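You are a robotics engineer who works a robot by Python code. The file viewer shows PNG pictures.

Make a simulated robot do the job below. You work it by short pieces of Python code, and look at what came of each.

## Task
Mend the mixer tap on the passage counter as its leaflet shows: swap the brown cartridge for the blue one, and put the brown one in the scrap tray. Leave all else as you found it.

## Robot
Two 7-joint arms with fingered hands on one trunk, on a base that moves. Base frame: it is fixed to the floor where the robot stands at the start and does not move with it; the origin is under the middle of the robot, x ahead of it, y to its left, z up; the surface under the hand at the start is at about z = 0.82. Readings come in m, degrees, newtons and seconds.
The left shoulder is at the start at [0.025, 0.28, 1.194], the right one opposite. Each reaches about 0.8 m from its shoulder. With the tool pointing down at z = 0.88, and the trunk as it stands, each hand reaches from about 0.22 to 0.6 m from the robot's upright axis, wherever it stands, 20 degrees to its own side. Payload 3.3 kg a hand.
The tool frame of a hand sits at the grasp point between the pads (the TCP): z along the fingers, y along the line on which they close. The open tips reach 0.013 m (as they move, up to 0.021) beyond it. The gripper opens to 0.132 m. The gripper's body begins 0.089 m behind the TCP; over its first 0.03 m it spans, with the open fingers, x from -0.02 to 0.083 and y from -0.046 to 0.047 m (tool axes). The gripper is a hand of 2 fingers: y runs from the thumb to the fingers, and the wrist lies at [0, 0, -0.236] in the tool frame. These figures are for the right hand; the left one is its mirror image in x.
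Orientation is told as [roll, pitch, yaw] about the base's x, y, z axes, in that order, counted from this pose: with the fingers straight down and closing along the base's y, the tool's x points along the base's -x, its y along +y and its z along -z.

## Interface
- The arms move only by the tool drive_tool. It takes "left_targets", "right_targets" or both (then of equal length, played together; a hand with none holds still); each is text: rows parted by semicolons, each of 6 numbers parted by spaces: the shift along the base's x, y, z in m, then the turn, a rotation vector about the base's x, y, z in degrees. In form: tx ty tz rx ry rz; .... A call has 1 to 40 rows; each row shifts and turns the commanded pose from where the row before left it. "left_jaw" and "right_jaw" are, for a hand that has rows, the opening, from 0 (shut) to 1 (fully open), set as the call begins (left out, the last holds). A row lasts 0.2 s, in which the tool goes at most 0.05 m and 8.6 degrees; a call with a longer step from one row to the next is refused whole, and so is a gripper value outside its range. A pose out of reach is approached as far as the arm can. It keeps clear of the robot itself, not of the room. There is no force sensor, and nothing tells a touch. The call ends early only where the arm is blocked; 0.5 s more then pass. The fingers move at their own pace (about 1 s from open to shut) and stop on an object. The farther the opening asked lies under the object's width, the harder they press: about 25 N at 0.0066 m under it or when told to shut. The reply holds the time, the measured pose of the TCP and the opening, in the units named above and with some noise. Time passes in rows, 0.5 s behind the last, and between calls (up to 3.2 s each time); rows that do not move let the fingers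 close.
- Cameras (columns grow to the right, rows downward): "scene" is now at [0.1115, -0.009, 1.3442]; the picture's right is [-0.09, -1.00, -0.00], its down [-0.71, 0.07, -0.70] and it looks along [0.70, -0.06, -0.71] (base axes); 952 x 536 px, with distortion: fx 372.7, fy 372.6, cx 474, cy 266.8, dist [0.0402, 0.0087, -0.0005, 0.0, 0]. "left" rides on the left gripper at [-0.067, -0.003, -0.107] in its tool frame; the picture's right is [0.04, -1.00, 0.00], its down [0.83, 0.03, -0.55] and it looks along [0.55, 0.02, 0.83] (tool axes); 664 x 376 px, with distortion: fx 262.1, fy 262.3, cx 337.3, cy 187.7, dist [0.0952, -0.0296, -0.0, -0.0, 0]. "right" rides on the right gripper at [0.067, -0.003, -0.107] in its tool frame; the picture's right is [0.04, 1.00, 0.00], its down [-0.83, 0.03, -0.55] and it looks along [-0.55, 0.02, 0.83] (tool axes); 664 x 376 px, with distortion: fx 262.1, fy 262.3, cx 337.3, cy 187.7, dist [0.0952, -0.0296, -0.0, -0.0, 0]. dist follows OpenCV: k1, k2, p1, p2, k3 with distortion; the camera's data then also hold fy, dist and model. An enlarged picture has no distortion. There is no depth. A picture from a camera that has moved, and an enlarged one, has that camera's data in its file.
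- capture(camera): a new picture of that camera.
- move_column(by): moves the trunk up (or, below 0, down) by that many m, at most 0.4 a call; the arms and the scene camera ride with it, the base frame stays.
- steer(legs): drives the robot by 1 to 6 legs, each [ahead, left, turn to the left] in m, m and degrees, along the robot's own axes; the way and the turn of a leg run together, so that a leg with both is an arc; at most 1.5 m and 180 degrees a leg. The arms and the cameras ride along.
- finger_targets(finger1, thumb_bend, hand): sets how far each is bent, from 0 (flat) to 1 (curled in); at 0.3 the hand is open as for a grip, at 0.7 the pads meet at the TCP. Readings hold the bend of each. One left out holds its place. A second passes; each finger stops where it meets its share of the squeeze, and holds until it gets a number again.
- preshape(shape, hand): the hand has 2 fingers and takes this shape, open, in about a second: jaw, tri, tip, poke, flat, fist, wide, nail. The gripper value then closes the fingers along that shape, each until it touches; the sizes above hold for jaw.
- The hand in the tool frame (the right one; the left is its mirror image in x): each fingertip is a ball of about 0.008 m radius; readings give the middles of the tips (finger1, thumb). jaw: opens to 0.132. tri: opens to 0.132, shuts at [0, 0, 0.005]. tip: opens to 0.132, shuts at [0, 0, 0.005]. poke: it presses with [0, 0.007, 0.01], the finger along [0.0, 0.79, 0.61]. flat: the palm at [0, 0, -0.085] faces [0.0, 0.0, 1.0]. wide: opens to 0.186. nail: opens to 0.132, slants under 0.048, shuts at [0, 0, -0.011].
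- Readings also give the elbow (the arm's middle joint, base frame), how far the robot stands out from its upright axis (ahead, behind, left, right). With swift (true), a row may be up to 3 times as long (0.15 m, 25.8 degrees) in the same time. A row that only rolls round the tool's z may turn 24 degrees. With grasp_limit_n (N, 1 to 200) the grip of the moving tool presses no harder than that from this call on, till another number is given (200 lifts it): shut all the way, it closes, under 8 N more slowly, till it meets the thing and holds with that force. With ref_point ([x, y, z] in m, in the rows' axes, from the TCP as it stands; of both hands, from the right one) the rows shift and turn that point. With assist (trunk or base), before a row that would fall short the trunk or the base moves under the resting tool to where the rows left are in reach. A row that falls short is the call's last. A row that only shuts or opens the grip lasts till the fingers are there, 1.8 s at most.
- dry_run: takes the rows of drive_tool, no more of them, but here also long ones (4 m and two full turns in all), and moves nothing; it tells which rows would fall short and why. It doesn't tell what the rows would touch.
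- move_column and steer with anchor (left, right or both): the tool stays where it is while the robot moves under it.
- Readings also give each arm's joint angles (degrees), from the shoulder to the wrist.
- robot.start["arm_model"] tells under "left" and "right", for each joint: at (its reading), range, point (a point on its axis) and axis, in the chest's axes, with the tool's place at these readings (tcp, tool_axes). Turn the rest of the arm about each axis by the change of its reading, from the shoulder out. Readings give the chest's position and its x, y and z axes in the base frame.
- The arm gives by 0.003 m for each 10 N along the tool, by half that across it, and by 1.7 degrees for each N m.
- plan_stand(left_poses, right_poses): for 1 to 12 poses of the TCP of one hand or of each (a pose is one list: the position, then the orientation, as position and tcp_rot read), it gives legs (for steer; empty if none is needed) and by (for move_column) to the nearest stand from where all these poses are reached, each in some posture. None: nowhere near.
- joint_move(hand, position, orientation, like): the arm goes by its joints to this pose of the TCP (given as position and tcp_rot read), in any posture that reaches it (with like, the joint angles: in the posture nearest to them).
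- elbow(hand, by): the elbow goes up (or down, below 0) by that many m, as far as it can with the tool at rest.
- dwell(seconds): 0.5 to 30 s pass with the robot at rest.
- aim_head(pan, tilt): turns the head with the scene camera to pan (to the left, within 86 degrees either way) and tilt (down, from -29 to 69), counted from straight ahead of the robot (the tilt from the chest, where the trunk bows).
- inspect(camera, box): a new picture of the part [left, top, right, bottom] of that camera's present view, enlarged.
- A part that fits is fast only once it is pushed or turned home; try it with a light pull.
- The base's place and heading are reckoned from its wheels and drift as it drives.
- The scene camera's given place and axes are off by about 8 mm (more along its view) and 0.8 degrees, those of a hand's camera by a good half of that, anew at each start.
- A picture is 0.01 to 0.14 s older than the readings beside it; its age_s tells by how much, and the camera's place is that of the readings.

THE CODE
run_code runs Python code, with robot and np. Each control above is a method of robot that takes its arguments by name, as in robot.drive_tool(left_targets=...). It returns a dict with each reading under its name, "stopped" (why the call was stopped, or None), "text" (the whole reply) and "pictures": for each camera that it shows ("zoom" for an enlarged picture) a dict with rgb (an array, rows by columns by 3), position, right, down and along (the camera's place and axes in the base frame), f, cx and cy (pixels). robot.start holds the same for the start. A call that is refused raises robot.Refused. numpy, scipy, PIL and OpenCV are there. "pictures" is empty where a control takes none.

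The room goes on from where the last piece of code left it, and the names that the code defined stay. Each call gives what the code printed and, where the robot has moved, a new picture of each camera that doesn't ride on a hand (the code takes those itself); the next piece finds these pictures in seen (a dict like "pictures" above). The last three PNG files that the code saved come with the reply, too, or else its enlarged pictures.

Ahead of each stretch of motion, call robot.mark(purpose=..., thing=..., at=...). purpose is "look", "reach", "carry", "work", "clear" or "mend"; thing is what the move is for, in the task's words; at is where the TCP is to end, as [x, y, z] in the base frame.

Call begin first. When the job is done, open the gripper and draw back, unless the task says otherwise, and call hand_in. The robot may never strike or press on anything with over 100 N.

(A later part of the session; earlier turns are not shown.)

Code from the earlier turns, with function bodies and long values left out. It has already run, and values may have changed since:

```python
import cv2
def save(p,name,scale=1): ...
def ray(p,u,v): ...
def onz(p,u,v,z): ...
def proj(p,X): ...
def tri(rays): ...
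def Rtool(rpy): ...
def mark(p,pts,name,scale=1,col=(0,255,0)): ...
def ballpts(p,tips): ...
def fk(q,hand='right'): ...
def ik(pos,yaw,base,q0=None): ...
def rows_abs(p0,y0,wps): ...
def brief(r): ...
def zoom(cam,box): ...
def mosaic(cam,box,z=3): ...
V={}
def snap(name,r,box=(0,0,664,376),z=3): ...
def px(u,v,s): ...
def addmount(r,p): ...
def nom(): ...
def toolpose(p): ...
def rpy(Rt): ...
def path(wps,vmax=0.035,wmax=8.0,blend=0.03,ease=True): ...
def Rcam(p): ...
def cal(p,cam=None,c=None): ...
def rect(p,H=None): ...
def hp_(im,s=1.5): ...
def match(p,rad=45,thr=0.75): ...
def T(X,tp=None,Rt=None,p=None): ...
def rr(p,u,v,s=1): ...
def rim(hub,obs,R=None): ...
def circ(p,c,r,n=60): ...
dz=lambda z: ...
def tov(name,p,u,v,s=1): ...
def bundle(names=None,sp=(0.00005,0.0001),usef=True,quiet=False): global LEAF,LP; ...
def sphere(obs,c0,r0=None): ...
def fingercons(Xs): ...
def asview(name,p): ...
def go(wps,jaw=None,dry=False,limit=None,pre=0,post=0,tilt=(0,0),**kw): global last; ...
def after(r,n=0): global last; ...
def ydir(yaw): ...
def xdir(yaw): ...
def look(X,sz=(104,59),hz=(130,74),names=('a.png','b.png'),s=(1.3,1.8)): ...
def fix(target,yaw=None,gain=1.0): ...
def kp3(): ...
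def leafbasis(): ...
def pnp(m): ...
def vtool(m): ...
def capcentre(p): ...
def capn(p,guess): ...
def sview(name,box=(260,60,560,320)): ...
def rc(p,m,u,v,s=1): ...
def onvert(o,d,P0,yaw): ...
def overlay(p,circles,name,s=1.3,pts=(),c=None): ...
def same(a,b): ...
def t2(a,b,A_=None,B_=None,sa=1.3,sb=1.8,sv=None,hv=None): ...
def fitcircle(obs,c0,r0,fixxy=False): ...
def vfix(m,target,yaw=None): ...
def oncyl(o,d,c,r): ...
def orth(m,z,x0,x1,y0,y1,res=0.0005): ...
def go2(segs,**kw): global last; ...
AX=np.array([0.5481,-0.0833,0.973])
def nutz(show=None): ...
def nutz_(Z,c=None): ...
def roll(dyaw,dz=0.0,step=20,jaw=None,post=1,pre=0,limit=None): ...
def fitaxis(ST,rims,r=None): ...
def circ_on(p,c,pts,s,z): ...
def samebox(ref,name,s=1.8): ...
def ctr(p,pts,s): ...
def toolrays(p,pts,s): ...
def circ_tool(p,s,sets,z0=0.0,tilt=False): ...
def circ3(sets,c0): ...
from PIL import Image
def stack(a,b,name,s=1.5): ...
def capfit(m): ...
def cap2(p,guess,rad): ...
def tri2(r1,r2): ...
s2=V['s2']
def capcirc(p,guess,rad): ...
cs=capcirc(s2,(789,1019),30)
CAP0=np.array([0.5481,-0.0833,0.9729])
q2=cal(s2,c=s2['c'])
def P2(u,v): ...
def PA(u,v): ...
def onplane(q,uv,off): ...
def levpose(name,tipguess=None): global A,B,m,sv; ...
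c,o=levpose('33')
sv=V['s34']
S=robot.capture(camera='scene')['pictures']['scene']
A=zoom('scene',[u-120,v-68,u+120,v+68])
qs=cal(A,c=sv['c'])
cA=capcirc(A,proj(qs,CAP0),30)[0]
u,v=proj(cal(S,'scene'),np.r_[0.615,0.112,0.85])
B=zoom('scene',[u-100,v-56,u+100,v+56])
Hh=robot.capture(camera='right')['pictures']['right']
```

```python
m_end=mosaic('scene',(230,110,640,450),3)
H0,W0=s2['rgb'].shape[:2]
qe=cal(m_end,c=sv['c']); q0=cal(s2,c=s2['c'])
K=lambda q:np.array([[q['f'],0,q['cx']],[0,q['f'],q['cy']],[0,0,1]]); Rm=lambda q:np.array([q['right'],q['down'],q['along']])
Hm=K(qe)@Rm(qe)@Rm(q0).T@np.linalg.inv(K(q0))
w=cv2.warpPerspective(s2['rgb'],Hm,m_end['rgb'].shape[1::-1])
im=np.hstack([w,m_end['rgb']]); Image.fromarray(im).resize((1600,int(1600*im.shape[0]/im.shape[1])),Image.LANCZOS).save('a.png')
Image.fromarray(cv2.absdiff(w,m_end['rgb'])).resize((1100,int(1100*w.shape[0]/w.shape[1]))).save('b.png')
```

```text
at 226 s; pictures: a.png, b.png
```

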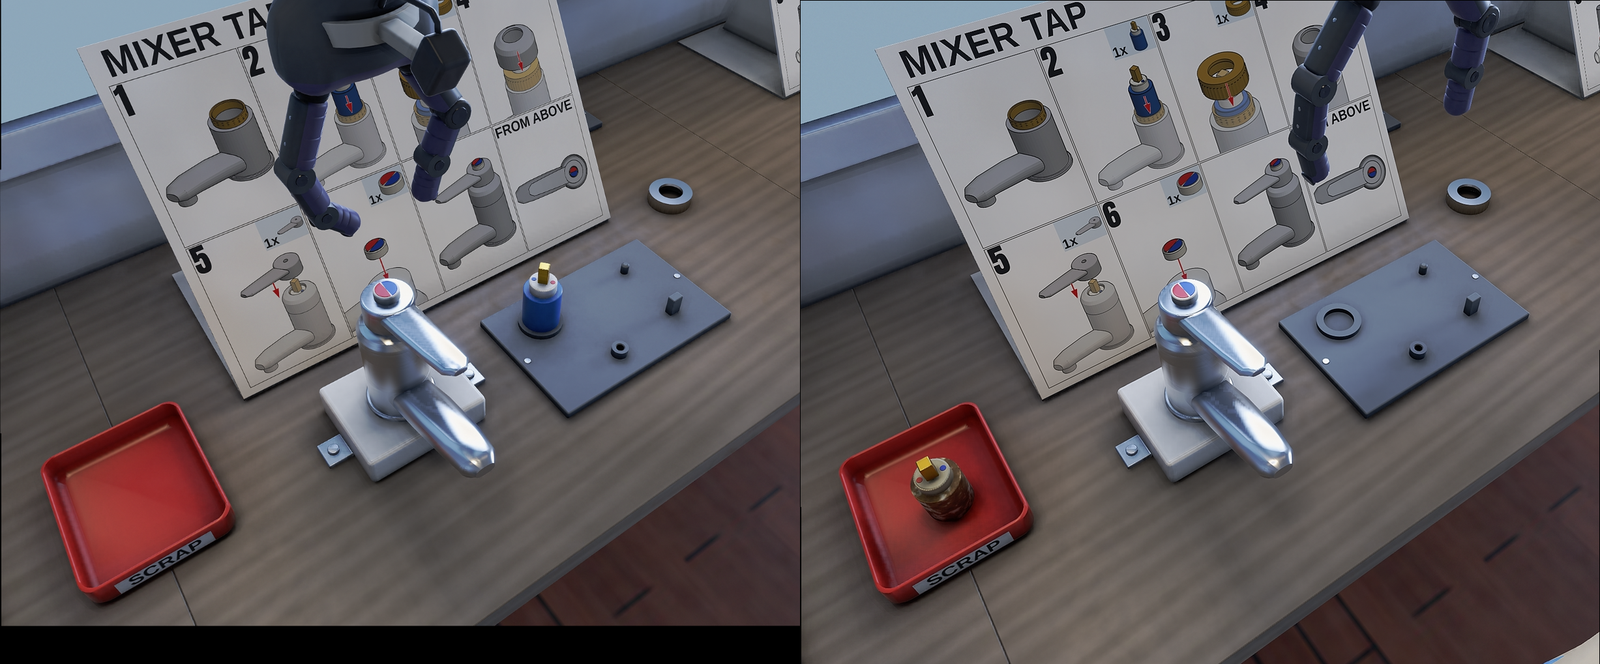

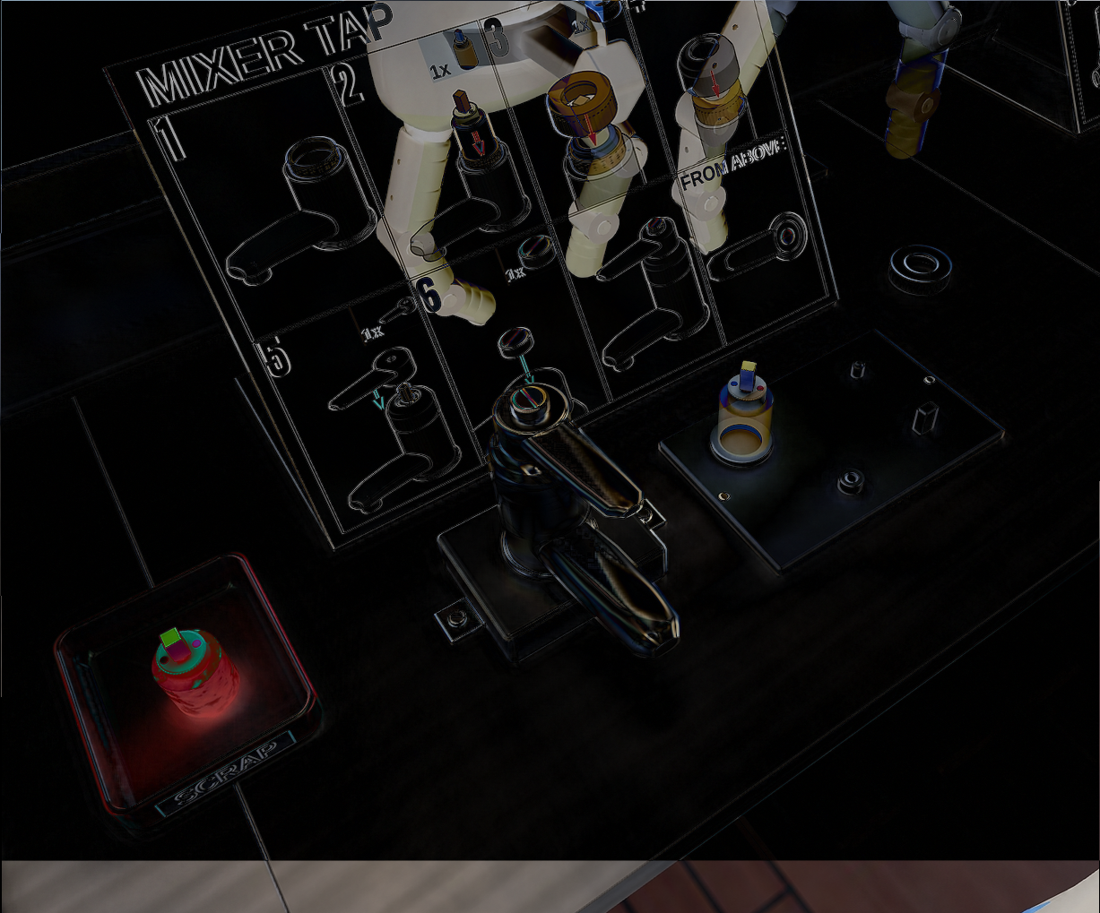

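Request:
hand_in()

```text
Handed in.
```

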